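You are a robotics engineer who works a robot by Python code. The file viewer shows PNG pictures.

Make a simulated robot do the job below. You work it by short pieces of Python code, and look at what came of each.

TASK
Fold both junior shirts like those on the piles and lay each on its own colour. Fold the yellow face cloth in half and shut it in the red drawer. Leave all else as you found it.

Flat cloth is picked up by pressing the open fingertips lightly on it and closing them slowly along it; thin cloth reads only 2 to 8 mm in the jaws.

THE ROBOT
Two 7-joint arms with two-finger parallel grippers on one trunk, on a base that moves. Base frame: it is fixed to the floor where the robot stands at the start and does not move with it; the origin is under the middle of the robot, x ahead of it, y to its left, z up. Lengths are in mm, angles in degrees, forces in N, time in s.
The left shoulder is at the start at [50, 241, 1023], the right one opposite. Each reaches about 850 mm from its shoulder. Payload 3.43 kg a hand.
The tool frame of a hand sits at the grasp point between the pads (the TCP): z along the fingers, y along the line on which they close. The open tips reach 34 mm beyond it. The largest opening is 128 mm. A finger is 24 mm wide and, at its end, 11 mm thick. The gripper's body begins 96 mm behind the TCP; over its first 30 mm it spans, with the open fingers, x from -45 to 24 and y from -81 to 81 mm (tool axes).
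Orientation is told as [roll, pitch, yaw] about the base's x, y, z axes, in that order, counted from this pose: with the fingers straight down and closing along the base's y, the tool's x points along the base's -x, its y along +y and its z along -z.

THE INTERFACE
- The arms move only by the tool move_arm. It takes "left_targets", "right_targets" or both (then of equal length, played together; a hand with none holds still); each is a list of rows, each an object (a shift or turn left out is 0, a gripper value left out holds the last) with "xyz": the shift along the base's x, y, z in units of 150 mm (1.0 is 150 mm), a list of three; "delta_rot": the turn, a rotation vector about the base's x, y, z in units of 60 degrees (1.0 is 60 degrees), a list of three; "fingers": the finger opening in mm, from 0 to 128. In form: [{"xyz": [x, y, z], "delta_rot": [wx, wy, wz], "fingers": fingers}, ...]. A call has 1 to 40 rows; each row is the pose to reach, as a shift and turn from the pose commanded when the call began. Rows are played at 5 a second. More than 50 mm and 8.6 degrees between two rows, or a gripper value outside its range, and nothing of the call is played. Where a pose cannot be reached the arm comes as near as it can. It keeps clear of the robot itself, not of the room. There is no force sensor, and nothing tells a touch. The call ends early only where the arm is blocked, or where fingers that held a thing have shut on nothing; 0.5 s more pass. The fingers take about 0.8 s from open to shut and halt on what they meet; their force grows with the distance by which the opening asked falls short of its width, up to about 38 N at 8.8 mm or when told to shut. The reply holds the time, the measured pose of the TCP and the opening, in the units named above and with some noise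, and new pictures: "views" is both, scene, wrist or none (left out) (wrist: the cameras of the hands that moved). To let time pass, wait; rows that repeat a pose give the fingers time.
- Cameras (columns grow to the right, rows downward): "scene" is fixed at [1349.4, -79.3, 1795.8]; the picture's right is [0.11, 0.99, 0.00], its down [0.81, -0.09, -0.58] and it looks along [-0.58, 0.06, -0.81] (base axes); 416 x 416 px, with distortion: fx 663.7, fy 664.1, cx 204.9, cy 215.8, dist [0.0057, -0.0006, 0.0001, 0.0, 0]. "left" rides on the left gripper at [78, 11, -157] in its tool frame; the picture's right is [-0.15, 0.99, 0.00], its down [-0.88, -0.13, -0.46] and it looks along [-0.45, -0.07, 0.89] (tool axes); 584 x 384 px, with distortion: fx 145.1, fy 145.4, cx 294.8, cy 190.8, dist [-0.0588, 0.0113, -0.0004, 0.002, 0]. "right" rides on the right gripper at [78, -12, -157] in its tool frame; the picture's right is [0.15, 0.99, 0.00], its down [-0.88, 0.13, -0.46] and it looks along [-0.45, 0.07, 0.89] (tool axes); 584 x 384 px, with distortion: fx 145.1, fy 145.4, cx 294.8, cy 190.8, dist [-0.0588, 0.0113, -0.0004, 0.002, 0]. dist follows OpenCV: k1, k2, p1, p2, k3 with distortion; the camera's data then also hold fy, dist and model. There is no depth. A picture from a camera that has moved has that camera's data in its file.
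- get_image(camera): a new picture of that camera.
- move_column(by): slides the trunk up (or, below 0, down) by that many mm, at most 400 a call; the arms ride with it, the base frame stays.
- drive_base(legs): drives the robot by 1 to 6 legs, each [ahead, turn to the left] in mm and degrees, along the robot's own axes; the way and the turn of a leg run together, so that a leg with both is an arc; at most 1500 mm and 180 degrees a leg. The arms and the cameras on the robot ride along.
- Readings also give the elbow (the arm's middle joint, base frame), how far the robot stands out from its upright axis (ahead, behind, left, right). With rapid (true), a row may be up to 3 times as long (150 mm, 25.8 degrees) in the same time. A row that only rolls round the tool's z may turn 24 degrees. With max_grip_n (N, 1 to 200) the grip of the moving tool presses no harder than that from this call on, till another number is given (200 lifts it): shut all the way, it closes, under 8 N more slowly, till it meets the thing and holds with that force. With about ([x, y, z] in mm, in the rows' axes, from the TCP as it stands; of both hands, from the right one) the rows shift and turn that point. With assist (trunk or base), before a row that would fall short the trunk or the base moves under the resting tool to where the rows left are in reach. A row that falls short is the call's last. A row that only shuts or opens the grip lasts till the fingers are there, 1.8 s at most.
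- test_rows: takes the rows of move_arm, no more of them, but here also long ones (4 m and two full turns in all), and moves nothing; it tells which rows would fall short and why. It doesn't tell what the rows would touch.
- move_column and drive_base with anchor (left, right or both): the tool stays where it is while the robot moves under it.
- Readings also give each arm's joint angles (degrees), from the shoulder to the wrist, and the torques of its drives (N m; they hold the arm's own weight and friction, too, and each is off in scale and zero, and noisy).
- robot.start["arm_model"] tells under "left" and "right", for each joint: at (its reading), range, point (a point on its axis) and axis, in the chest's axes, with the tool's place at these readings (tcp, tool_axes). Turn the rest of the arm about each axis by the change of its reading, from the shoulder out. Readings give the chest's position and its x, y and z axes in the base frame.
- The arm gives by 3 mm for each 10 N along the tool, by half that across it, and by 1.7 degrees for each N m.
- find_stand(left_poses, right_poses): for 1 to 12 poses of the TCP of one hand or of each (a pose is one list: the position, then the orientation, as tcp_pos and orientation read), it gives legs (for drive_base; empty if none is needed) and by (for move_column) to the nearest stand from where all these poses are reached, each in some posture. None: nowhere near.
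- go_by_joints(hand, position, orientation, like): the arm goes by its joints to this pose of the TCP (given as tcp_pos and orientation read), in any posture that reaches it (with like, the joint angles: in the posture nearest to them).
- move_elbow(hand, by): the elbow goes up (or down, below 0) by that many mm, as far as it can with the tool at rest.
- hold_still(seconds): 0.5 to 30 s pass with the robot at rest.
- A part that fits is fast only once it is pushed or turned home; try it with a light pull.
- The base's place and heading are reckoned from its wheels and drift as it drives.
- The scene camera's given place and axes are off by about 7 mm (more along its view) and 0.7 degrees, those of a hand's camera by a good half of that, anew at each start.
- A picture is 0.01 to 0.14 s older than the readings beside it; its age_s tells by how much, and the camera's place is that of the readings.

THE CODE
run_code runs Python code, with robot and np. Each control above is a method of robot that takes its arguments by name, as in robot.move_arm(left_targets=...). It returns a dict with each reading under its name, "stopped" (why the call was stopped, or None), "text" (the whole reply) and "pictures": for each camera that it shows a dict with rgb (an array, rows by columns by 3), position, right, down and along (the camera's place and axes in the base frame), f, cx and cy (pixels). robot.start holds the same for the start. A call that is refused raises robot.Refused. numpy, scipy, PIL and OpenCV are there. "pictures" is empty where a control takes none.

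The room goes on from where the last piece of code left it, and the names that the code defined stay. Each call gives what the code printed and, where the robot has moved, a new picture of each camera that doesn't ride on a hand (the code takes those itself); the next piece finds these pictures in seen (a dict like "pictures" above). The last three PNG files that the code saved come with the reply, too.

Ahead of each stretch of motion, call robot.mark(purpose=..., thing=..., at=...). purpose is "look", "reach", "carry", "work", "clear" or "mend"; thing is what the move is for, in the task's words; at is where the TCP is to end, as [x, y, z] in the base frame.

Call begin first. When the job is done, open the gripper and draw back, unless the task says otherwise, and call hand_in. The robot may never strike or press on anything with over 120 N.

Request:
begin()

```text
The code runs in /workdir/runs/start0.
clock: 0.0
left_tcp_pos: [391.3, 201.9, 961.0]
left_orientation: [-0.2, -0.1, 0.2]
left_grip_width: 128.0
left_joint angles: [123.8, 47.5, -98.3, 109.6, -63.0, 98.0, -117.4]
left_joint torques: [11.98, -1.5, 4.39, -2.69, -0.09, -0.01, -0.03]
left_elbow: [238.0, 456.0, 1145.0]
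right_tcp_pos: [416.5, -143.2, 948.7]
right_orientation: [0.0, 0.0, -0.1]
right_grip_width: 128.0
right_joint angles: [117.5, 36.4, -94.6, 102.7, -65.9, 96.5, -113.1]
right_joint torques: [10.12, -1.5, 7.27, -1.18, -0.01, -0.06, 0.04]
right_elbow: [283.0, -409.0, 1142.0]
trunk travel left (down, up): [-194.0, 207.0]
robot x, y, heading: [-4.0, -0.1, -0.2]
stands out: [460.0, 280.0, 520.0, 470.0]
chest position: [0.0, -0.0, 1023.1]
chest axes: [[1.0, 0.0, 0.0], [0.0, 1.0, 0.0], [0.0, 0.0, 1.0]]
at 0 s; pictures: scene
```

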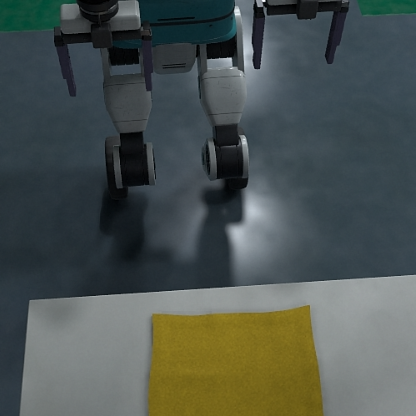

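```python
from PIL import Image
import cv2, json
print(robot.start.keys())
print(robot.start['text'])
print(robot.start['arm_model'])
def save(p,name,s=2):
    im=Image.fromarray(np.asarray(p['rgb']).astype(np.uint8))
    im=im.resize((int(im.width*s),int(im.height*s)),Image.LANCZOS); im.save(name)
for c in ['left','right','scene']:
    r=robot.get_image(camera=c)
    p=r['pictures'][c]
    print({k:v for k,v in p.items() if k!='rgb'})
    save(p,c+'.png')
    globals()['p0_'+c]=p
```

```text
dict_keys(['stopped', 'text', 'clock', 'left_tcp_pos', 'left_orientation', 'left_grip_width', 'left_joint angles', 'left_joint torques', 'left_elbow', 'right_tcp_pos', 'right_orientation', 'right_grip_width', 'right_joint angles', 'right_joint torques', 'right_elbow', 'trunk travel left (down, up)', 'robot x, y, heading', 'stands out', 'chest position', 'chest axes', 'pictures', 'arm_model'])
clock: 0.0
left_tcp_pos: [391.3, 201.9, 961.0]
left_orientation: [-0.2, -0.1, 0.2]
left_grip_width: 128.0
left_joint angles: [123.8, 47.5, -98.3, 109.6, -63.0, 98.0, -117.4]
left_joint torques: [11.98, -1.5, 4.39, -2.69, -0.09, -0.01, -0.03]
left_elbow: [238.0, 456.0, 1145.0]
right_tcp_pos: [416.5, -143.2, 948.7]
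right_orientation: [0.0, 0.0, -0.1]
right_grip_width: 128.0
right_joint angles: [117.5, 36.4, -94.6, 102.7, -65.9, 96.5, -113.1]
right_joint torques: [10.12, -1.5, 7.27, -1.18, -0.01, -0.06, 0.04]
right_elbow: [283.0, -409.0, 1142.0]
trunk travel left (down, up): [-194.0, 207.0]
robot x, y, heading: [-4.0, -0.1, -0.2]
stands out: [460.0, 280.0, 520.0, 470.0]
chest position: [0.0, -0.0, 1023.1]
chest axes: [[1.0, 0.0, 0.0], [0.0, 1.0, 0.0], [0.0, 0.0, 1.0]]
{'left': {'at': [123.76, 47.5, -98.32, 109.56, -63.02, 97.99, -117.42], 'range': [[-66.0, 170.0], [-23.0, 147.0], [-147.0, 147.0], [2.0, 144.0], [-164.0, 164.0], [-115.0, 115.0], [-172.0, 172.0]], 'point': [[50.0, 176.8, 0.0], [50.0, 241.2, 0.0], [102.2, 309.7, 34.9], [237.9, 456.3, 122.1], [297.1, 381.6, 144.8], [390.8, 202.7, 174.0], [390.9, 202.5, 119.0]], 'axis': [[0.0, -1.0, 0.0], [-0.5558, 0.0, 0.8313], [-0.5617, -0.7373, -0.3755], [0.4612, 0.0978, -0.8819], [-0.4592, 0.8768, -0.1429], [0.8858, 0.464, 0.0003], [-0.0021, 0.0034, 1.0]], 'slides': [False, False, False, False, False, False, False], 'tcp': [391.3, 201.9, -62.0], 'tool_axes': [[-1.0, -0.0039, -0.0021], [-0.0039, 1.0, -0.0034], [0.0021, -0.0034, -1.0]]}, 'right': {'at': [117.47, 36.44, -94.64, 102.72, -65.86, 96.54, -113.12], 'range': [[-66.0, 170.0], [-23.0, 147.0], [-147.0, 147.0], [2.0, 144.0], [-164.0, 164.0], [-115.0, 115.0], [-172.0, 172.0]], 'point': [[50.0, -176.7, 0.0], [50.0, -241.1, 0.0], [116.4, -296.4, 34.5], [282.5, -409.2, 119.1], [336.5, -329.7, 138.2], [416.4, -143.4, 161.6], [416.4, -143.4, 106.6]], 'axis': [[0.0, -1.0, 0.0], [0.4613, 0.0, -0.8873], [0.7138, -0.594, 0.3711], [-0.4172, 0.065, 0.9065], [0.3916, 0.913, 0.1147], [-0.919, 0.3942, 0.0], [0.0003, 0.0008, -1.0]], 'slides': [False, False, False, False, False, False, False], 'tcp':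 [416.5, -143.2, -74.4], 'tool_axes': [[-1.0, 0.0017, -0.0003], [0.0017, 1.0, 0.0008], [0.0003, 0.0008, -1.0]]}}
{'position': array([ 313.2,  214.3, 1117.7]), 'right': array([ 0.1437,  0.9896, -0.0027]), 'down': array([ 0.8802, -0.1266,  0.4574]), 'along': array([ 0.4524, -0.068 , -0.8892]), 'f': 145.1, 'cx': 294.8, 'cy': 190.8, 'fy': 145.4, 'dist': array([-0.0588,  0.0113, -0.0004,  0.002 ,  0.    ]), 'model': 'radial', 'age_s': 0.048}
{'position': array([ 338.1, -155.1, 1105.7]), 'right': array([-0.1438,  0.9896,  0.0015]), 'down': array([0.881 , 0.1274, 0.4557]), 'along': array([ 0.4508,  0.0668, -0.8901]), 'f': 145.1, 'cx': 294.8, 'cy': 190.8, 'fy': 145.4, 'dist': array([-0.0588,  0.0113, -0.0004,  0.002 ,  0.    ]), 'model': 'radial', 'age_s': 0.044}
{'position': array([1349.4,  -79.3, 1795.8]), 'right': array([0.1112, 0.9938, 0.    ]), 'down': array([ 0.809 , -0.0905, -0.5808]), 'along': array([-0.5772,  0.0646, -0.814 ]), 'f': 663.7, 'cx': 204.9, 'cy': 215.8, 'fy': 664.1, 'dist': array([ 0.0057, -0.0006,  0.0001,  0.    ,  0.    ]), 'model': 'radial', 'age_s': 0.069}
at 0 s; pictures: left.png, right.png, scene.png
```

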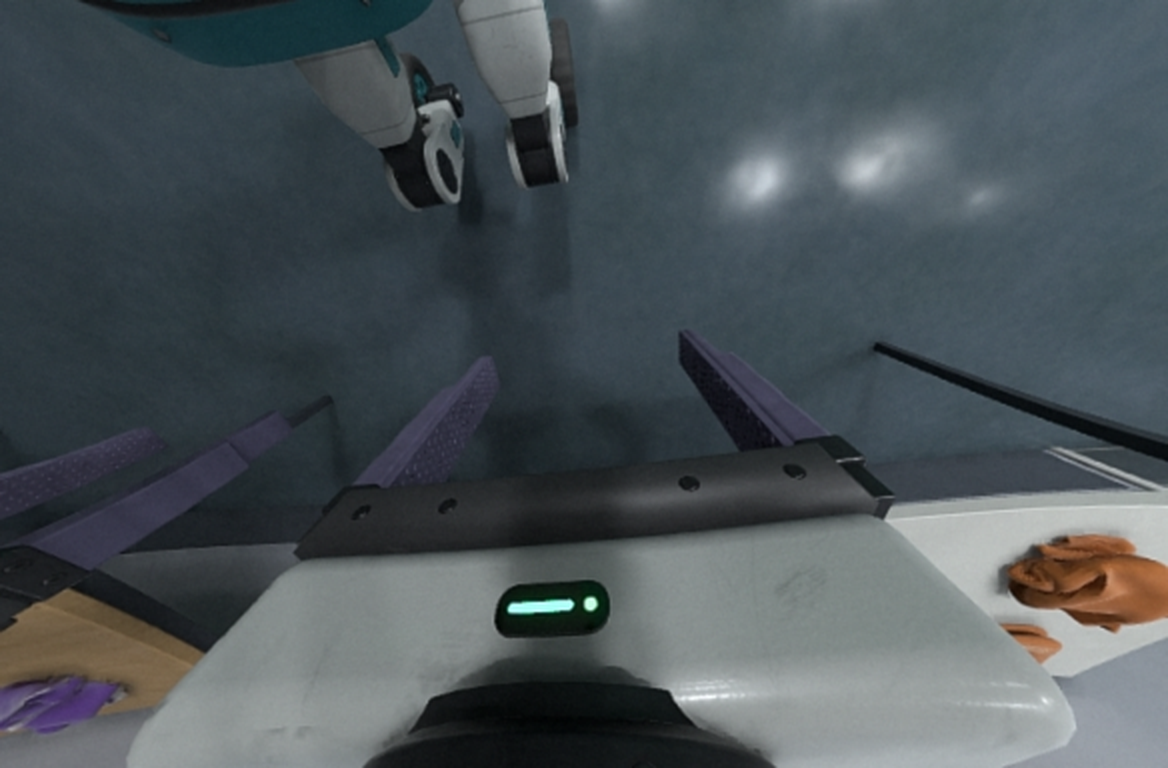

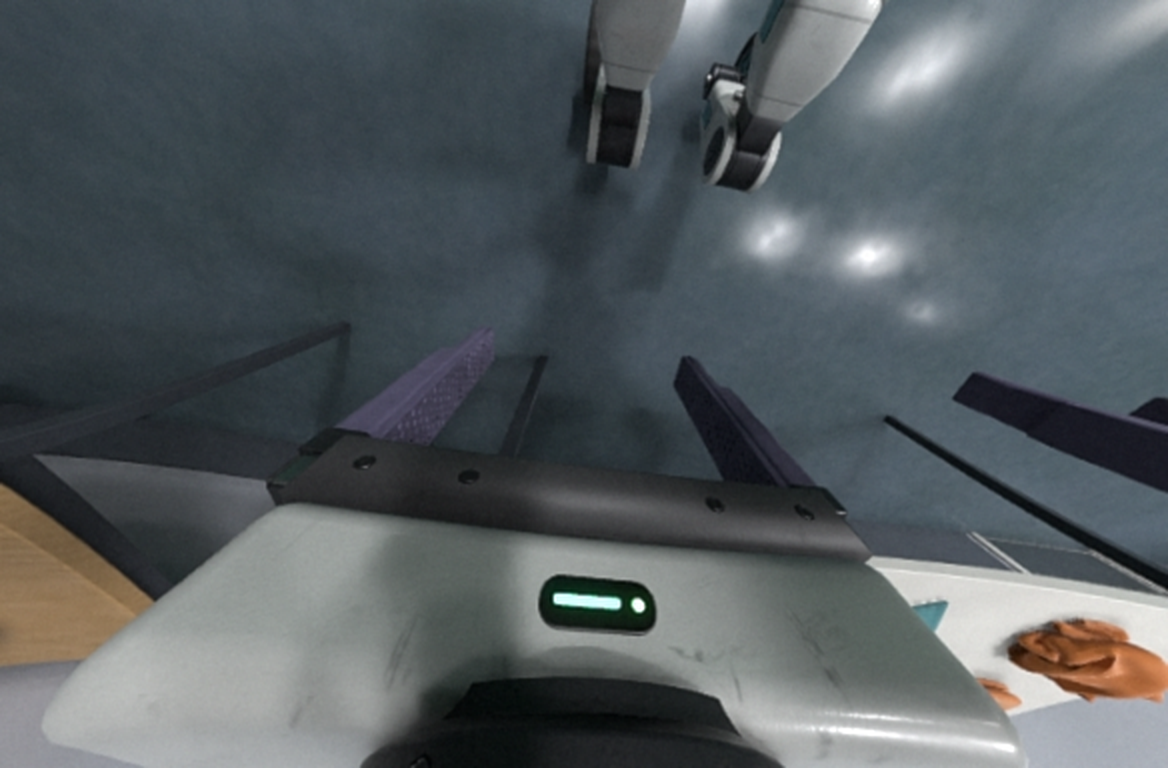

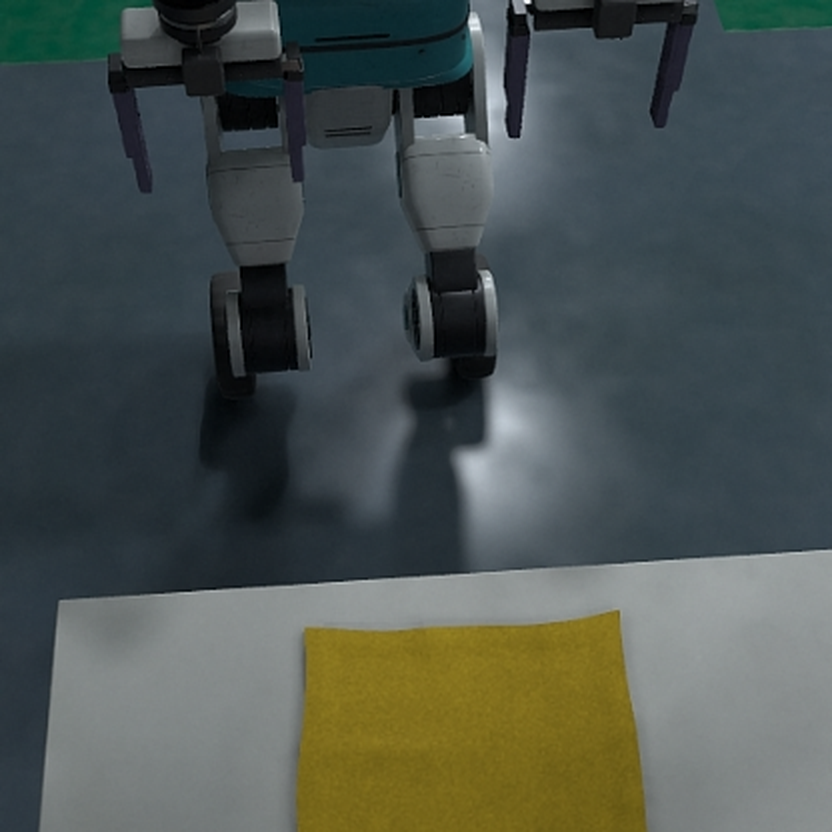

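```python
from scipy.spatial.transform import Rotation as Rot
def Kof(p): return np.array([[p['f'],0,p['cx']],[0,p.get('fy',p['f']),p['cy']],[0,0,1.]])
def Rof(p):
    R=np.stack([p['right'],p['down'],p['along']],1).astype(float)
    u,s,vt=np.linalg.svd(R); return u@vt
def undist(p,uv):
    uv=np.atleast_2d(np.array(uv,float))
    k1,k2,p1,p2,k3=p['dist']
    xd=(uv[:,0]-p['cx'])/p['f']; yd=(uv[:,1]-p['cy'])/p['fy']
    x=xd.copy();y=yd.copy()
    for i in range(200):
        r2=x*x+y*y; rad=1+k1*r2+k2*r2*r2+k3*r2**3
        ex=x*rad+2*p1*x*y+p2*(r2+2*x*x)-xd; ey=y*rad+p1*(r2+2*y*y)+2*p2*x*y-yd
        x-=0.5*ex; y-=0.5*ey
    return np.stack([x,y,np.ones_like(x)],1)
def rays(p,uv):
    d=undist(p,uv)@Rof(p).T
    return d/np.linalg.norm(d,axis=1,keepdims=True)
def bp(p,uv,z):
    d=rays(p,uv); o=np.array(p['position'],float)
    t=(z-o[2])/d[:,2]
    return o+d*t[:,None]
def proj(p,P):
    P=np.atleast_2d(np.array(P,float))
    c=(P-p['position'])@Rof(p)
    x=c[:,0]/c[:,2];y=c[:,1]/c[:,2]
    k1,k2,p1,p2,k3=p['dist']
    r2=x*x+y*y; rad=1+k1*r2+k2*r2*r2+k3*r2**3
    xd=x*rad+2*p1*x*y+p2*(r2+2*x*x); yd=y*rad+p1*(r2+2*y*y)+2*p2*x*y
    uv=np.stack([xd*p['f']+p['cx'],yd*p['fy']+p['cy']],1)
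    uv[c[:,2]<=1]=-1e4
    return uv
def tri(obs):
    A=np.zeros((3,3));b=np.zeros(3)
    for p,uv in obs:
        d=rays(p,uv)[0];M=np.eye(3)-np.outer(d,d);A+=M;b+=M@p['position']
    X=np.linalg.solve(A,b)
    return X,[np.round(proj(p,X)[0]-uv,1) for p,uv in obs]
np.set_printoptions(precision=1,suppress=True,linewidth=160)
print(tri([(p0_scene,(29.5,300)),(p0_right,(17,227))]))
for z in (700,750,800):
    print(z,bp(p0_scene,[(29.5,300),(415,274.5),(152.5,314),(310,305),(20,415)],z))
print('leg',bp(p0_left,[(166,199),(438,173)],0),bp(p0_right,[(173,163),(272,178),(443,209)],0))
print('orange',tri([(p0_left,(505,288)),(p0_right,(505,326))]))
print('drawer edge',tri([(p0_left,(523,225)),(p0_right,(485,267))]))
```

```text
(array([ 646.5, -420.3,  865.6]), [array([-67.4, -82.8]), array([151.8,  16.7])])
700 [[ 727.1 -337.8  700. ]
 [ 753.5  390.5  700. ]
 [ 781.5 -112.5  700. ]
 [ 795.4  178.4  700. ]
 [ 943.8 -344.5  700. ]]
750 [[ 755.5 -326.   750. ]
 [ 780.7  369.1  750. ]
 [ 807.4 -110.9  750. ]
 [ 820.7  166.6  750. ]
 [ 962.3 -332.4  750. ]]
800 [[ 783.9 -314.2  800. ]
 [ 807.9  347.6  800. ]
 [ 833.3 -109.4  800. ]
 [ 846.   154.9  800. ]
 [ 980.8 -320.3  800. ]]
leg [[  795.2 -1084.4     0. ]
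 [  887.2  1354.8     0. ]] [[  789.9 -1088.1     0. ]
 [  808.3  -274.3     0. ]
 [  889.5  1372.      0. ]]
orange (array([1090.8, 1024.6,  796.5]), [array([2.9, 3.8]), array([-2.3, -3.7])])
drawer edge (array([1506.4, 2244.8,  112.4]), [array([0.4, 0.5]), array([-0.2, -0.4])])
at 0 s; pictures: none, as the robot has not moved
```

```python
R0=np.diag([-1.,1,-1])
def ori2R(o): return Rot.from_euler('xyz',o,degrees=True).as_matrix()@R0
def R2ori(R): return Rot.from_matrix(R@R0.T).as_euler('xyz',degrees=True)
S={'last':robot.start,'cmd':{}}
def sync(r,hands=('left','right')):
    S['last']=r
    for h in hands:
        S['cmd'][h]=[np.array(r[h+'_tcp_pos'],float),ori2R(r[h+'_orientation']),S['cmd'][h][2] if h in S['cmd'] else r[h+'_grip_width']]
sync(robot.start)
def show(r):
    print('t',r['clock'],'stopped',r['stopped'],'base',r['robot x, y, heading'],'chest',r['chest position'])
    for h in ('left','right'):
        print(' ',h,r[h+'_tcp_pos'],r[h+'_orientation'],'w',r[h+'_grip_width'],'elb',r[h+'_elbow'],'q',r[h+'_joint angles'])
def asR(o):
    o=np.array(o,float); return o if o.shape==(3,3) else ori2R(o)
def seglen(a,b):
    return np.linalg.norm(b[0]-a[0]), np.degrees(Rot.from_matrix(b[1]@a[1].T).magnitude())
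def path(wp,step=45,rstep=8):
    """wp: dict hand-> list of (pos,ori,fingers[,nrows]); equal counts. straight segments"""
    hands=list(wp); out={h:[] for h in hands}
    cur={h:list(S['cmd'][h]) for h in hands}
    for i in range(len(wp[hands[0]])):
        nx={};n=1
        for h in hands:
            w=wp[h][i]
            nx[h]=[cur[h][0] if w[0] is None else np.array(w[0],float),cur[h][1] if w[1] is None else asR(w[1]),cur[h][2] if w[2] is None else w[2]]
            d,a=seglen(cur[h],nx[h]); n=max(n,int(np.ceil(d/step-1e-6)),int(np.ceil(a/rstep-1e-6)),w[3] if len(w)>3 else 1)
        for h in hands:
            rv=Rot.from_matrix(nx[h][1]@cur[h][1].T).as_rotvec()
            for k in range(1,n+1):
                t=k/n
                out[h].append([cur[h][0]+t*(nx[h][0]-cur[h][0]),Rot.from_rotvec(rv*t).as_matrix()@cur[h][1],cur[h][2]+t*(nx[h][2]-cur[h][2])])
            cur[h]=nx[h]
    return out
def torows(h,poses):
    p0,Rr,_=S['cmd'][h]
    return [{'xyz':[float(v) for v in (p-p0)/150],'delta_rot':[float(v) for v in np.degrees(Rot.from_matrix(R@Rr.T).as_rotvec())/60],'fingers':float(np.clip(f,0,128))} for p,R,f in poses]
def test(P):
    n=len(next(iter(P.values()))); idx=sorted(set(np.linspace(0,n-1,min(n,40)).round().astype(int)))
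    r=robot.test_rows(**{h+'_targets':torows(h,[P[h][i] for i in idx]) for h in P}); print(n,'rows:',r['text']); return r
def play(P,quiet=False,**kw):
    n=len(next(iter(P.values())))
    for i in range(0,n,40):
        r=robot.move_arm(**{h+'_targets':torows(h,P[h][i:i+40]) for h in P},**kw)
        S['last']=r
        for h in P:
            S['cmd'][h]=list(P[h][i:i+40][-1])
        err=max(np.linalg.norm(np.array(r[h+'_tcp_pos'])-S['cmd'][h][0]) for h in P)
        if r['stopped'] or err>12:
            print('!!',err,r['text']); 
            if r['stopped']: sync(r,list(P))
            break
    if not quiet: show(r)
    return r
PICS={}
def snap(c,name=None,s=2,sv=True):
    p=robot.get_image(camera=c)['pictures'][c]
    if name: PICS[name]=p
    if sv: save(p,(name or c)+'.png',s)
    return p
P=path({'left':[([420,300,1300],[0,-35,35],None)],'right':[([430,-230,1300],[0,-35,-15],None)]})
test(P)
```

```text
9 rows: every row is in reach
at 0 s; pictures: scene
```

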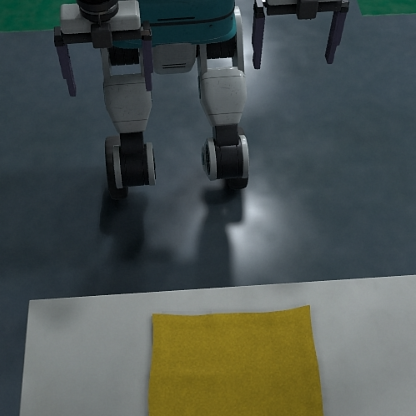

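```python
robot.mark(purpose='look',thing='the shirts, piles and red drawer',at=[420,300,1300])
r=play(P)
snap('left','L1');snap('right','R1');
```

```text
t 2.3 stopped None base [-4.0, -0.1, -0.2] chest [0.1, -0.0, 1023.1]
  left [419.8, 300.3, 1300.7] [-0.1, -34.8, 35.1] w 128.0 elb [140.0, 367.0, 1292.0] q [163.2, 27.4, -113.4, 64.1, -72.8, 115.3, -122.7]
  right [430.1, -230.0, 1300.6] [0.0, -34.9, -14.9] w 128.0 elb [165.0, -363.0, 1285.0] q [157.0, 26.8, -99.1, 65.3, -72.5, 112.9, -130.1]
at 2 s; pictures: scene, L1.png, R1.png
```

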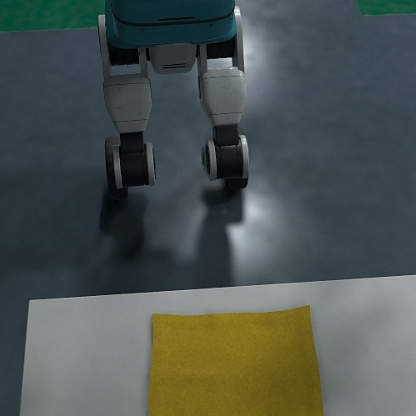

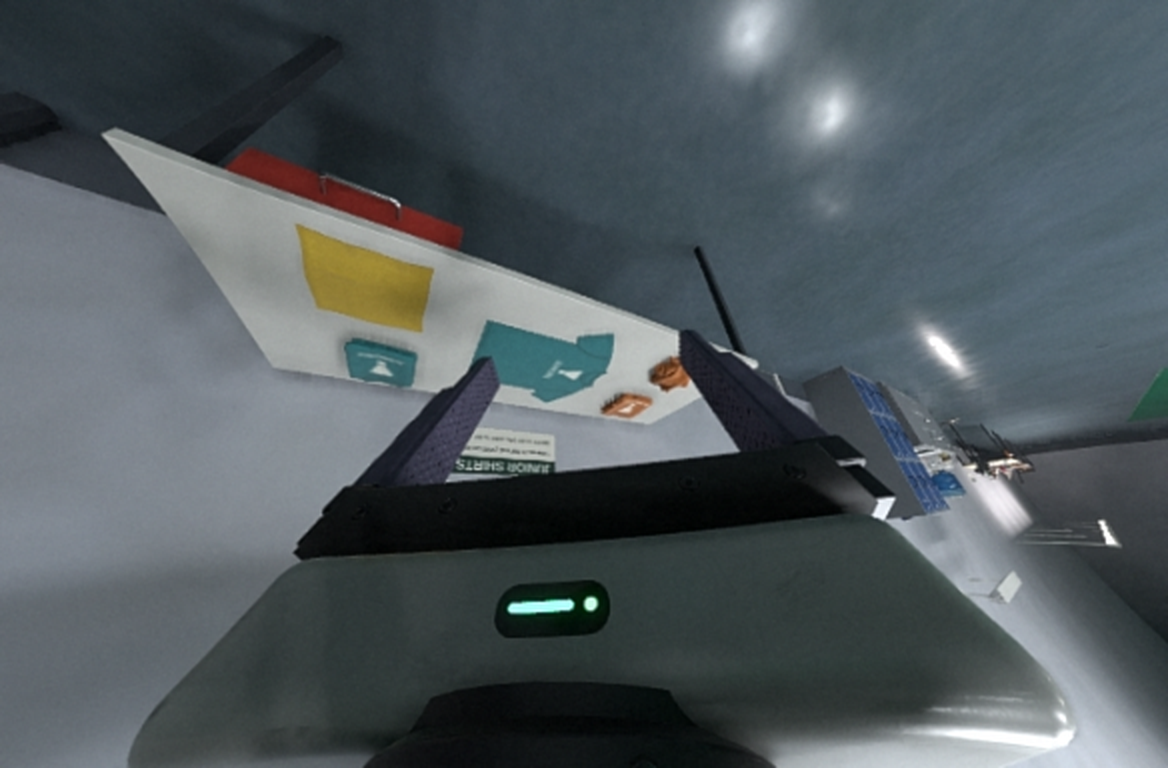

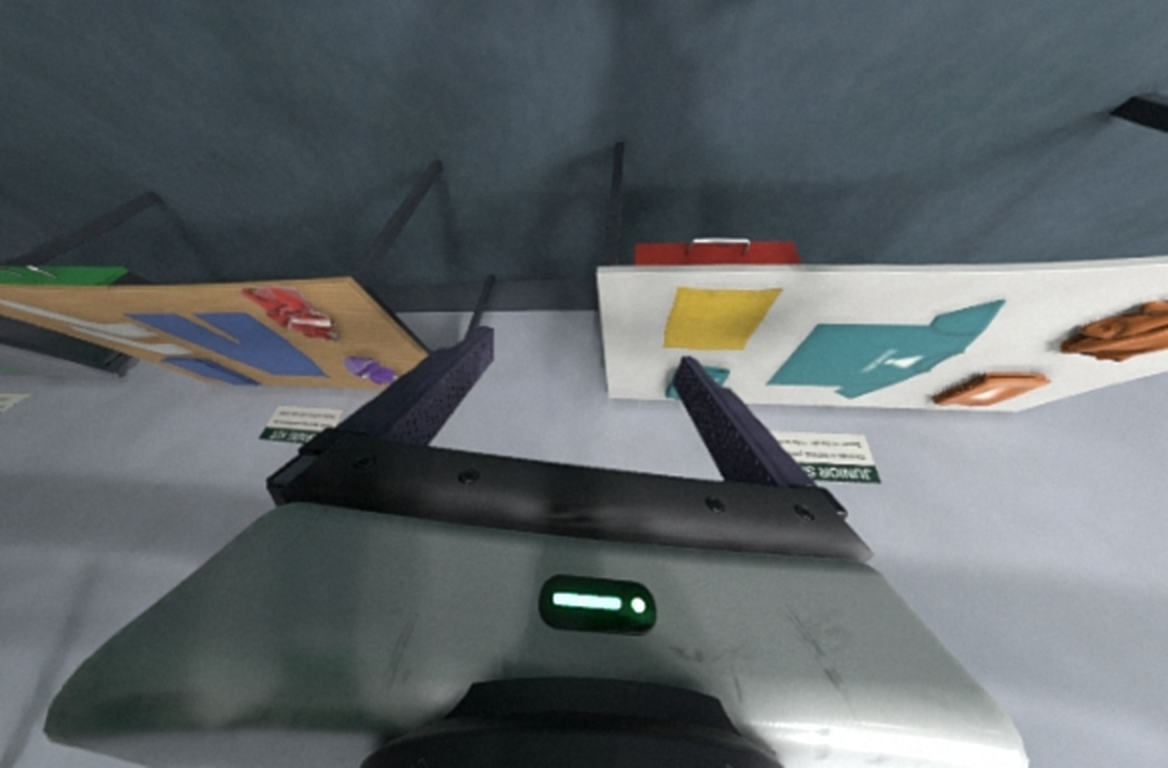

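```python
L1,R1=PICS['L1'],PICS['R1']
sc=snap('scene','S1',sv=False)
h=lambda u,v:(u/2-0.25,v/2-0.25)
print('corner',tri([(sc,(29.5,300)),(L1,h(103,135)),(R1,h(597,270))]))
print('y1',tri([(sc,(152.5,314)),(L1,h(296,224)),(R1,h(679,288))]))
print('y2',tri([(sc,(310,305)),(L1,h(434,268)),(R1,h(782,289))]))
print('y3',tri([(L1,h(318,307)),(R1,h(664,347))]))
print('y4',tri([(L1,h(422,332)),(R1,h(743,350))]))
print('far corner',tri([(L1,h(273,367)),(R1,h(609,398))]))
print('far corner2',tri([(L1,h(650,424)),(R1,h(1016,411))]))
print('handle',tri([(L1,h(323,175)),(R1,h(693,241))]),tri([(L1,h(400,204)),(R1,h(749,241))]))
print('drawer low',tri([(L1,h(250,148)),(R1,h(635,244))]),tri([(L1,h(463,228)),(R1,h(794,241))]))
def ortho(p,z,xr,yr,res=1.0,grid=100,name=None,interp=cv2.INTER_CUBIC,pts=None):
    # up = +x, left = +y
    xs=np.arange(xr[1],xr[0],-res); ys=np.arange(yr[1],yr[0],-res)
    X,Y=np.meshgrid(xs,ys,indexing='ij')
    uv=proj(p,np.stack([X.ravel(),Y.ravel(),np.full(X.size,z)],1)).astype(np.float32)
    im=cv2.remap(np.asarray(p['rgb']).astype(np.uint8),uv[:,0].reshape(X.shape),uv[:,1].reshape(X.shape),interp)
    if grid:
        im=im.copy(); ov=im.copy()
        for x in np.arange(np.ceil(xr[0]/grid)*grid,xr[1],grid):
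            v=int(round((xr[1]-x)/res)); cv2.line(ov,(0,v),(im.shape[1],v),(255,0,255),1); 
        for y in np.arange(np.ceil(yr[0]/grid)*grid,yr[1],grid):
            u=int(round((yr[1]-y)/res)); cv2.line(ov,(u,0),(u,im.shape[0]),(255,0,255),1)
        im=cv2.addWeighted(ov,0.3,im,0.7,0)
        for x in np.arange(np.ceil(xr[0]/grid)*grid,xr[1],grid):
            v=int(round((xr[1]-x)/res)); cv2.putText(im,str(int(x)),(2,v-2),0,0.4,(255,0,0),1)
        for y in np.arange(np.ceil(yr[0]/grid)*grid,yr[1],grid):
            u=int(round((yr[1]-y)/res)); cv2.putText(im,str(int(y)),(u+2,12),0,0.4,(255,0,0),1)
    if pts is not None:
        for q in pts: cv2.circle(im,(int(round((yr[1]-q[1])/res)),int(round((xr[1]-q[0])/res))),3,(255,0,0),-1)
    if name: Image.fromarray(im).save(name)
    return im
def crop(p,box,s=6,name='crop.png',rot=True):
    im=Image.fromarray(np.asarray(p['rgb']).astype(np.uint8)).crop(box)
    im=im.resize((im.width*s,im.height*s),Image.BICUBIC)
    if rot: im=im.rotate(180)
    im.save(name)
crop(L1,(140,150,380,250),5,'c1.png');crop(R1,(320,120,584,250),5,'c2.png')
```

```text
corner (array([ 780.6, -309.8,  792.2]), [array([3.7, 0.2]), array([-1.6, -2.1]), array([-0.9,  1.1])])
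y1 (array([ 833.8, -103.7,  803.1]), [array([ 3.4, -1. ]), array([0.1, 0.5]), array([-1.2, -0.2])])
y2 (array([846.6, 155.1, 803. ]), [array([ 0.5, -0.5]), array([0.1, 0.5]), array([-0.3, -0.4])])
y3 (array([1085.4, -116.4,  809.2]), [array([-0. ,  0.2]), array([ 0. , -0.2])])
y4 (array([1100.8,  136.6,  811.4]), [array([-0.1,  0.4]), array([ 0. , -0.4])])
far corner (array([1498. , -333.7,  801.1]), [array([-0. ,  0.2]), array([ 0. , -0.1])])
far corner2 (array([1559.7, 1366.8,  809.7]), [array([-0. ,  0.1]), array([-0. , -0.2])])
handle (array([755.2, -68.1, 728.8]), [array([ 0. , -0.3]), array([-0. ,  0.2])]) (array([764.6,  66.7, 724.6]), [array([-0. ,  0.1]), array([ 0. , -0.1])])
drawer low (array([ 797. , -210.3,  669.2]), [array([-0. , -0.2]), array([-0. ,  0.2])]) (array([802.9, 197.8, 679.9]), [array([-0. ,  0.1]), array([ 0. , -0.1])])
at 2 s; pictures: c1.png, c2.png
```

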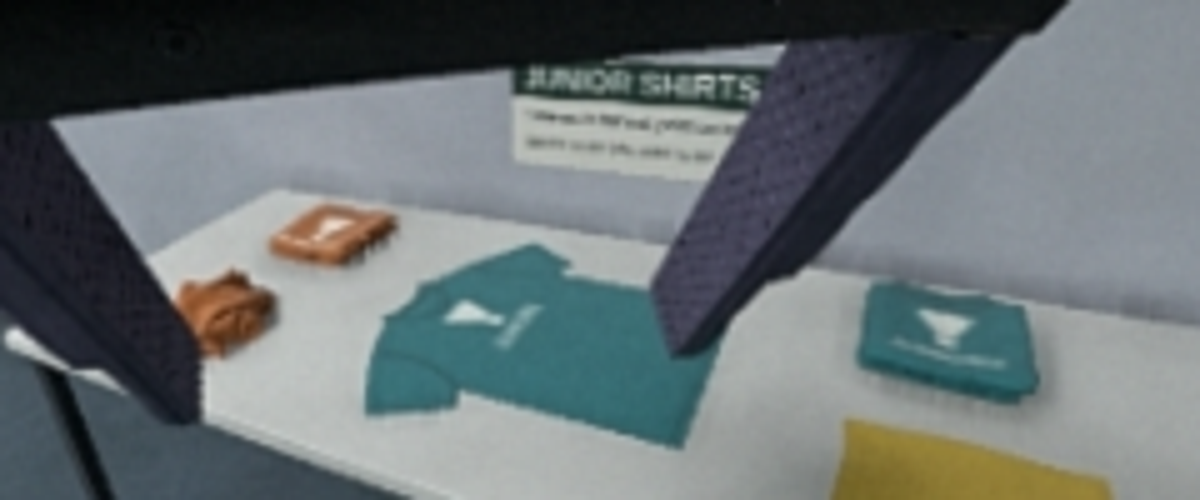

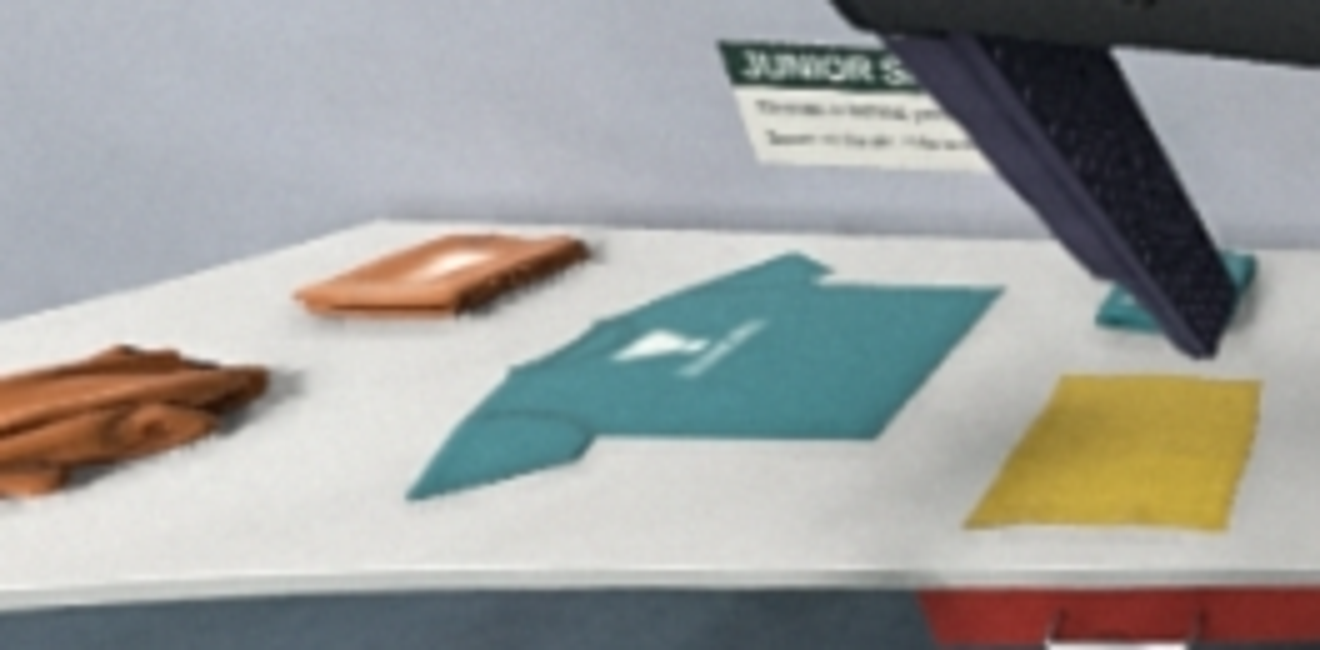

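```python
def avg(c,name=None,n=8):
    ps=[robot.get_image(camera=c)['pictures'][c] for i in range(n)]
    p=dict(ps[0]); p['rgb']=np.clip(np.mean([np.asarray(q['rgb'],float) for q in ps],0).round(),0,255).astype(np.uint8)
    for k in ('position','right','down','along'): p[k]=np.mean([q[k] for q in ps],0)
    if name: PICS[name]=p
    return p
L1=avg('left','L1');R1=avg('right','R1')
ortho(L1,803,(700,1650),(-400,1500),1.5,name='o1.png');ortho(R1,803,(700,1650),(-400,1500),1.5,name='o2.png')
print(tri([(L1,h(556,434)),(R1,h(866,436))]))
crop(L1,(215,205,290,245),14,'c1.png')
```

```text
(array([1548.1,  747.7,  932.4]), [array([-0.1,  0.7]), array([-0. , -0.8])])
at 2 s; pictures: o1.png, o2.png, c1.png
```

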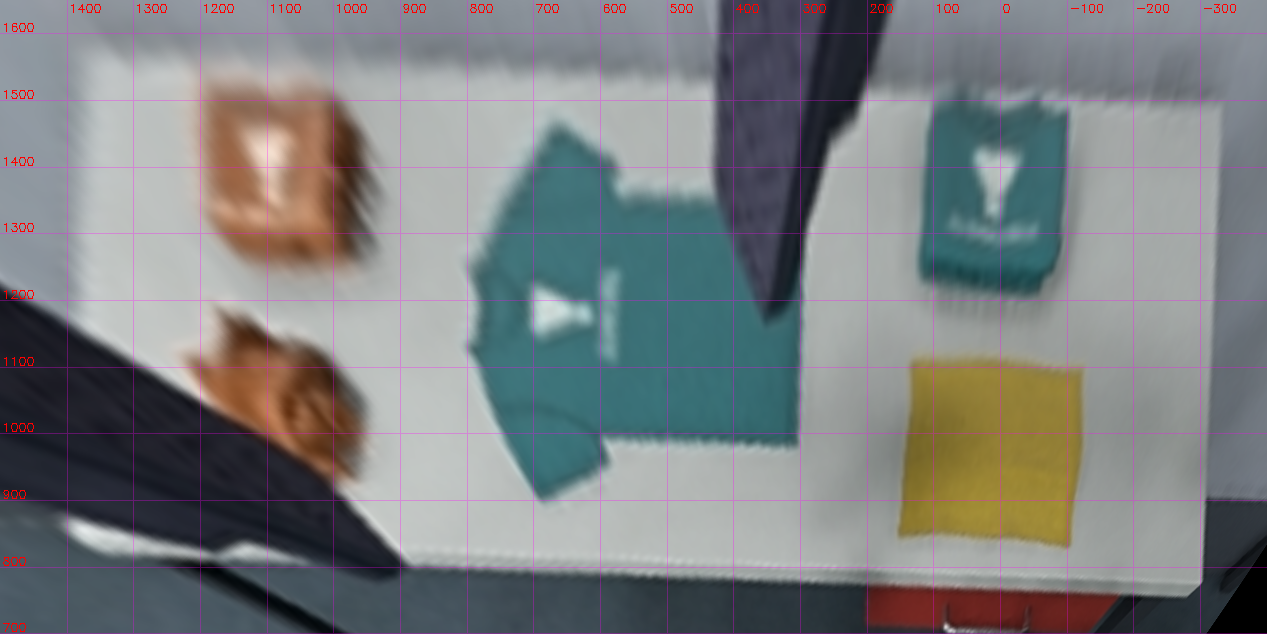

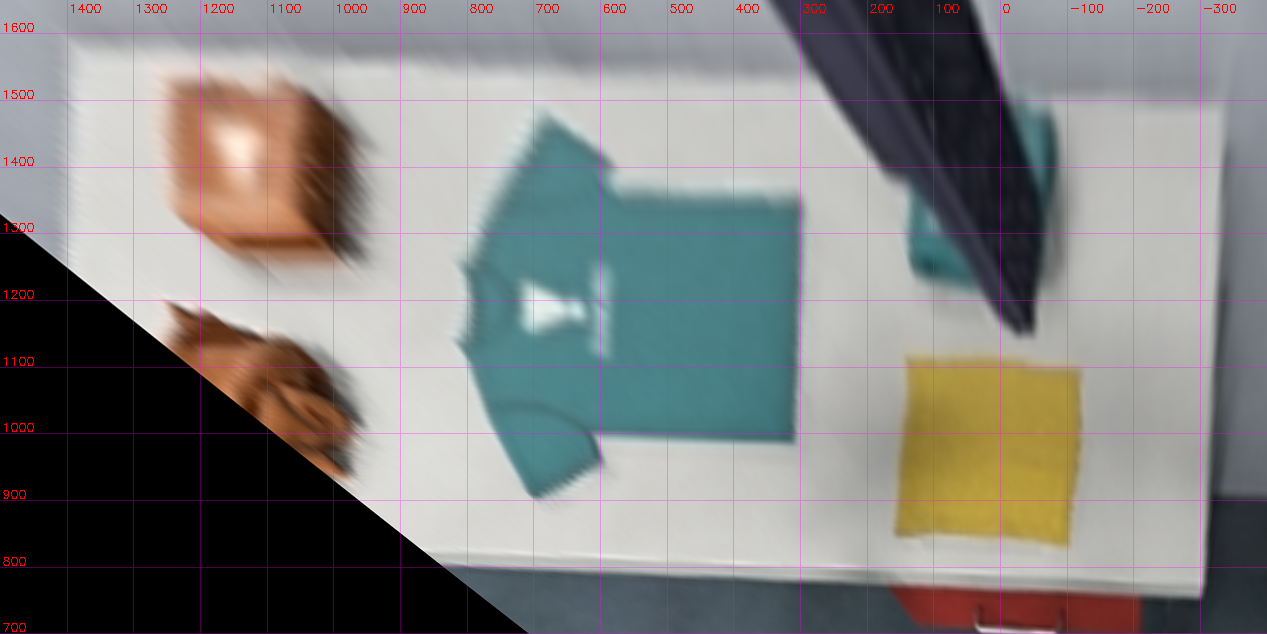

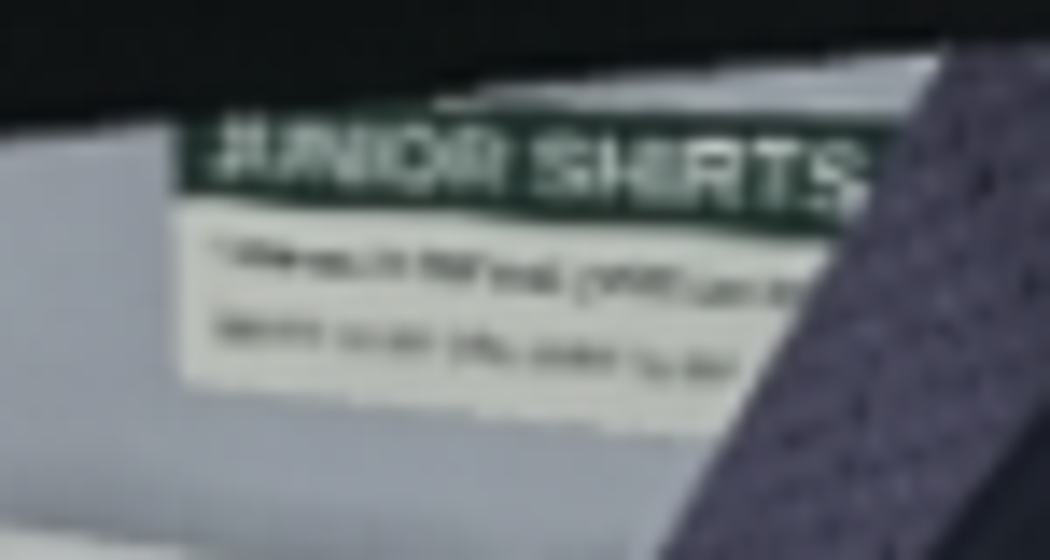

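```python
print(S['last']['stands out'])
print('knee R',tri([(p0_scene,(131,163)),(p0_left,h(425,180)),(p0_right,h(618,135))]))
print('knee L',tri([(p0_scene,(227,157)),(p0_left,h(540,157)),(p0_right,h(742,160))]))
crop(sc,(80,0,280,220),5,'c1.png',rot=False);crop(p0_left,(0,0,320,120),4,'c2.png',rot=False)
print(robot.find_stand(left_poses=[[1270,780,837,0,0,0]],right_poses=[[1270,320,837,0,0,0]])['text'])
print(robot.find_stand(left_poses=[[1270,780,837,0,-30,0]],right_poses=[[1270,320,837,0,-30,0]])['text'])
```

```text
[490.0, 280.0, 440.0, 430.0]
knee R (array([ 145.2, -136. ,  377.3]), [array([5.5, 0.6]), array([-1.4, -0.2]), array([-2.4, -0.6])])
knee L (array([150.6, 126.8, 384.2]), [array([ 3.5, -1.6]), array([-0.6,  0.3]), array([-2.1,  0.3])])
legs: [[0.0, 37.9], [855.1, 0.0], [0.0, -37.9]]
by: 100.0
legs: [[0.0, 33.7], [811.2, 0.0], [0.0, -33.7]]
by: 100.0
at 2 s; pictures: scene, c1.png, c2.png
```

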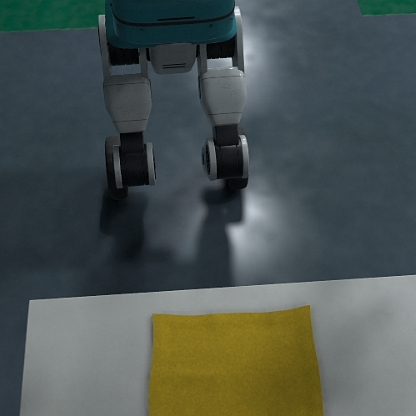

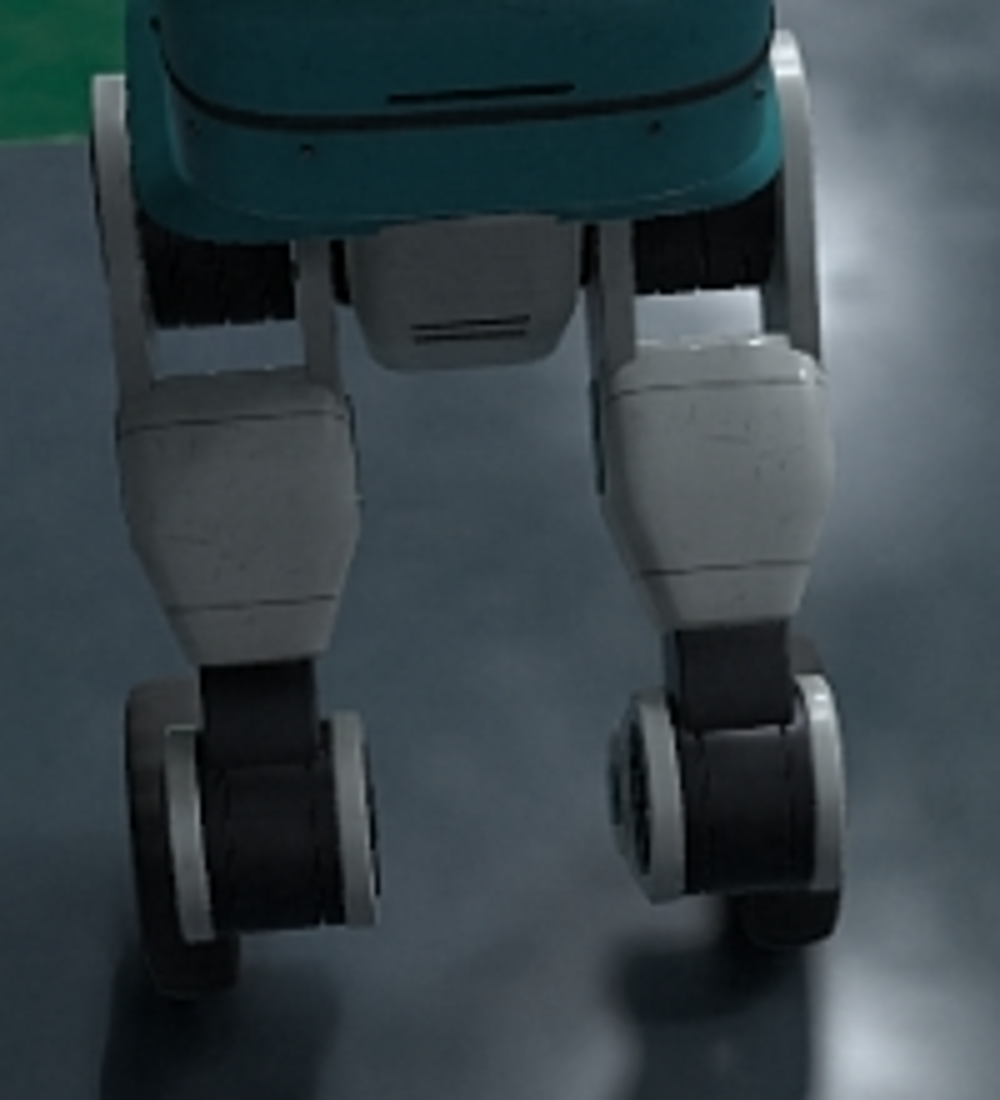

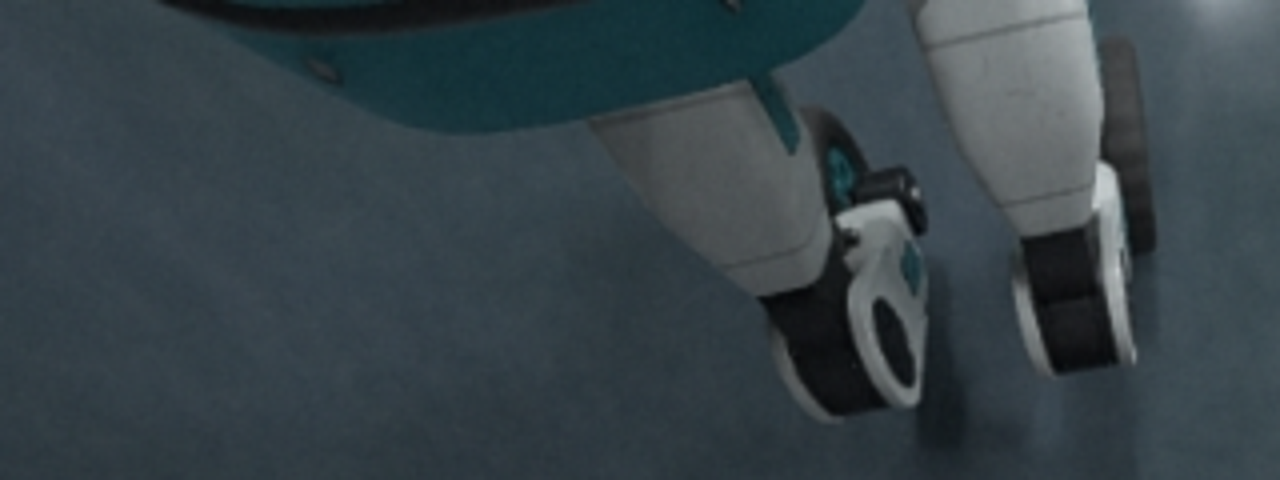

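```python
print(tri([(p0_scene,(140.8,29.6)),(p0_left,(80,17.5))]))
print(tri([(p0_scene,(210.4,25.2)),(p0_left,(182.8,0.3))]))
AM=robot.start['arm_model']
def fk(h,q,allp=False):
    m=AM[h]; R=np.eye(3); t=np.zeros(3); pts=[]
    for i in range(7):
        a=np.array(m['axis'][i]);a=a/np.linalg.norm(a); p=np.array(m['point'][i])
        pts.append(R@p+t)
        Ri=Rot.from_rotvec(a*np.radians(q[i]-m['at'][i])).as_matrix()
        t=R@(p-Ri@p)+t; R=R@Ri
    P=R@np.array(m['tcp'])+t; Rt=R@np.array(m['tool_axes']).T
    return (P,Rt,pts) if allp else (P,Rt)
r=S['last']
for hh in ('left','right'):
    P_,R_=fk(hh,r[hh+'_joint angles']); print(P_+r['chest position'],R2ori(R_),r[hh+'_tcp_pos'])
from scipy.optimize import least_squares
def ik(h,P,R,q0=None,margin=2):
    m=AM[h]; lo=np.array(m['range'])[:,0]+margin; hi=np.array(m['range'])[:,1]-margin
    q0=np.clip(np.array(m['at'] if q0 is None else q0,float),lo+.1,hi-.1)
    def f(q):
        p,Rr=fk(h,q); return np.r_[p-P,3*np.degrees(Rot.from_matrix(Rr@R.T).as_rotvec()),0.005*(q-q0)]
    s=least_squares(f,q0,bounds=(lo,hi)); return s.x,np.linalg.norm(s.fun[:6])
for cz in (1023,1100,1200):
  for pit in (0,-20,-40,-55):
    best=None
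    for x in range(560,900,20):
        q,e=ik('left',np.array([x,240,830-cz]),ori2R([0,pit,0]))
        if e<1: best=(x,q)
        else: break
    print(cz,pit,best)
```

```text
(array([130.8, -87.6, 819.5]), [array([0.4, 0.8]), array([-2.9, -2. ])])
(array([131.6,  71.1, 817.9]), [array([0.7, 0.9]), array([-2.2, -2.1])])
[ 419.8  300.2 1301. ] [ -0.2 -34.8  35.1] [419.8, 300.3, 1300.7]
[ 429.7 -229.7 1301.2] [  0.1 -34.9 -15. ] [430.1, -230.0, 1300.6]
1023 0 (640, array([  99.2,   17.2, -106.5,   36.7,  -73.8,   89. , -162. ]))
1023 -20 (740, array([  93.2,    8.9,  -93.7,   18.4,  -89.4,   72.1, -170. ]))
1023 -40 (800, array([  93.9,   14.3, -109.5,   31.1,  -85.6,   45.6, -158.7]))
1023 -55 (840, array([  90.6,   13.4, -114.5,   30.1,  -95. ,   26.9, -147.5]))
1100 0 (640, array([  92.1,   17.3, -107.6,   37.1,  -75.1,   81.5, -161.6]))
1100 -20 (720, array([  91.1,   17.1, -108.8,   36.9,  -81.4,   61. , -159.4]))
1100 -40 (800, array([  85.6,   11. , -110.4,   24.1,  -84.3,   38.8, -161.3]))
1100 -55 None
1200 0 (640, array([  80.9,   11.1, -108.4,   23.9,  -75. ,   73.7, -167.8]))
1200 -20 (720, array([  79.1,    9.2, -109. ,   20. ,  -78.4,   53.2, -167.8]))
1200 -40 (780, array([  75.2,    8.4, -111.8,   18.5,  -84. ,   29.6, -161.9]))
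1200 -55 None
at 2 s; pictures: none, as the robot has not moved
```

```python
robot.mark(purpose='reach',thing='teal junior shirt',at=[1060,830,1400])
r=robot.move_column(by=100); show(r)
r=robot.drive_base(legs=[[452,81],[462,-83]]); sync(r); show(r); print(r['text'])
L2=avg('left','L2');R2=avg('right','R2'); save(L2,'L2.png');save(R2,'R2.png')
```

```text
t 4.1 stopped None base [-4.0, -0.1, -0.2] chest [0.2, 0.0, 1122.9]
  left [420.3, 299.9, 1399.4] [-0.1, -35.0, 35.1] w 128.0 elb [140.0, 368.0, 1392.0] q [163.2, 27.5, -113.4, 64.7, -72.9, 115.2, -122.3]
  right [429.8, -230.1, 1399.3] [0.1, -35.0, -15.1] w 128.0 elb [164.0, -365.0, 1384.0] q [157.2, 27.0, -99.5, 65.9, -72.2, 112.6, -129.7]
t 11.7 stopped None base [636.6, 558.5, -0.9] chest [635.8, 556.6, 1122.8]
  left [1058.7, 852.4, 1400.2] [0.1, -35.0, 34.6] w 128.0 elb [780.0, 922.0, 1392.0] q [163.1, 27.4, -113.3, 64.3, -73.1, 115.5, -122.5]
  right [1063.6, 322.0, 1399.8] [0.0, -34.9, -15.7] w 128.0 elb [796.0, 191.0, 1384.0] q [157.0, 26.8, -99.4, 65.5, -72.4, 112.8, -129.9]
clock: 11.7
left_tcp_pos: [1058.7, 852.4, 1400.2]
left_orientation: [0.1, -35.0, 34.6]
left_grip_width: 128.0
left_joint angles: [163.1, 27.4, -113.3, 64.3, -73.1, 115.5, -122.5]
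left_joint torques: [7.77, -1.46, 1.64, -2.93, -0.51, -0.43, -0.08]
left_elbow: [780.0, 922.0, 1392.0]
right_tcp_pos: [1063.6, 322.0, 1399.8]
right_orientation: [0.0, -34.9, -15.7]
right_grip_width: 128.0
right_joint angles: [157.0, 26.8, -99.4, 65.5, -72.4, 112.8, -129.9]
right_joint torques: [6.72, -2.91, 3.41, -1.99, -0.65, -0.41, 0.01]
right_elbow: [796.0, 191.0, 1384.0]
trunk travel left (down, up): [-294.0, 107.0]
robot x, y, heading: [636.6, 558.5, -0.9]
stands out: [490.0, 280.0, 440.0, 430.0]
chest position: [635.8, 556.6, 1122.8]
chest axes: [[0.9999, -0.0105, 0.0001], [0.0105, 0.9999, 0.0], [-0.0001, 0.0, 1.0]]
cut short: leg 1, 2
at 12 s; pictures: scene, L2.png, R2.png
```

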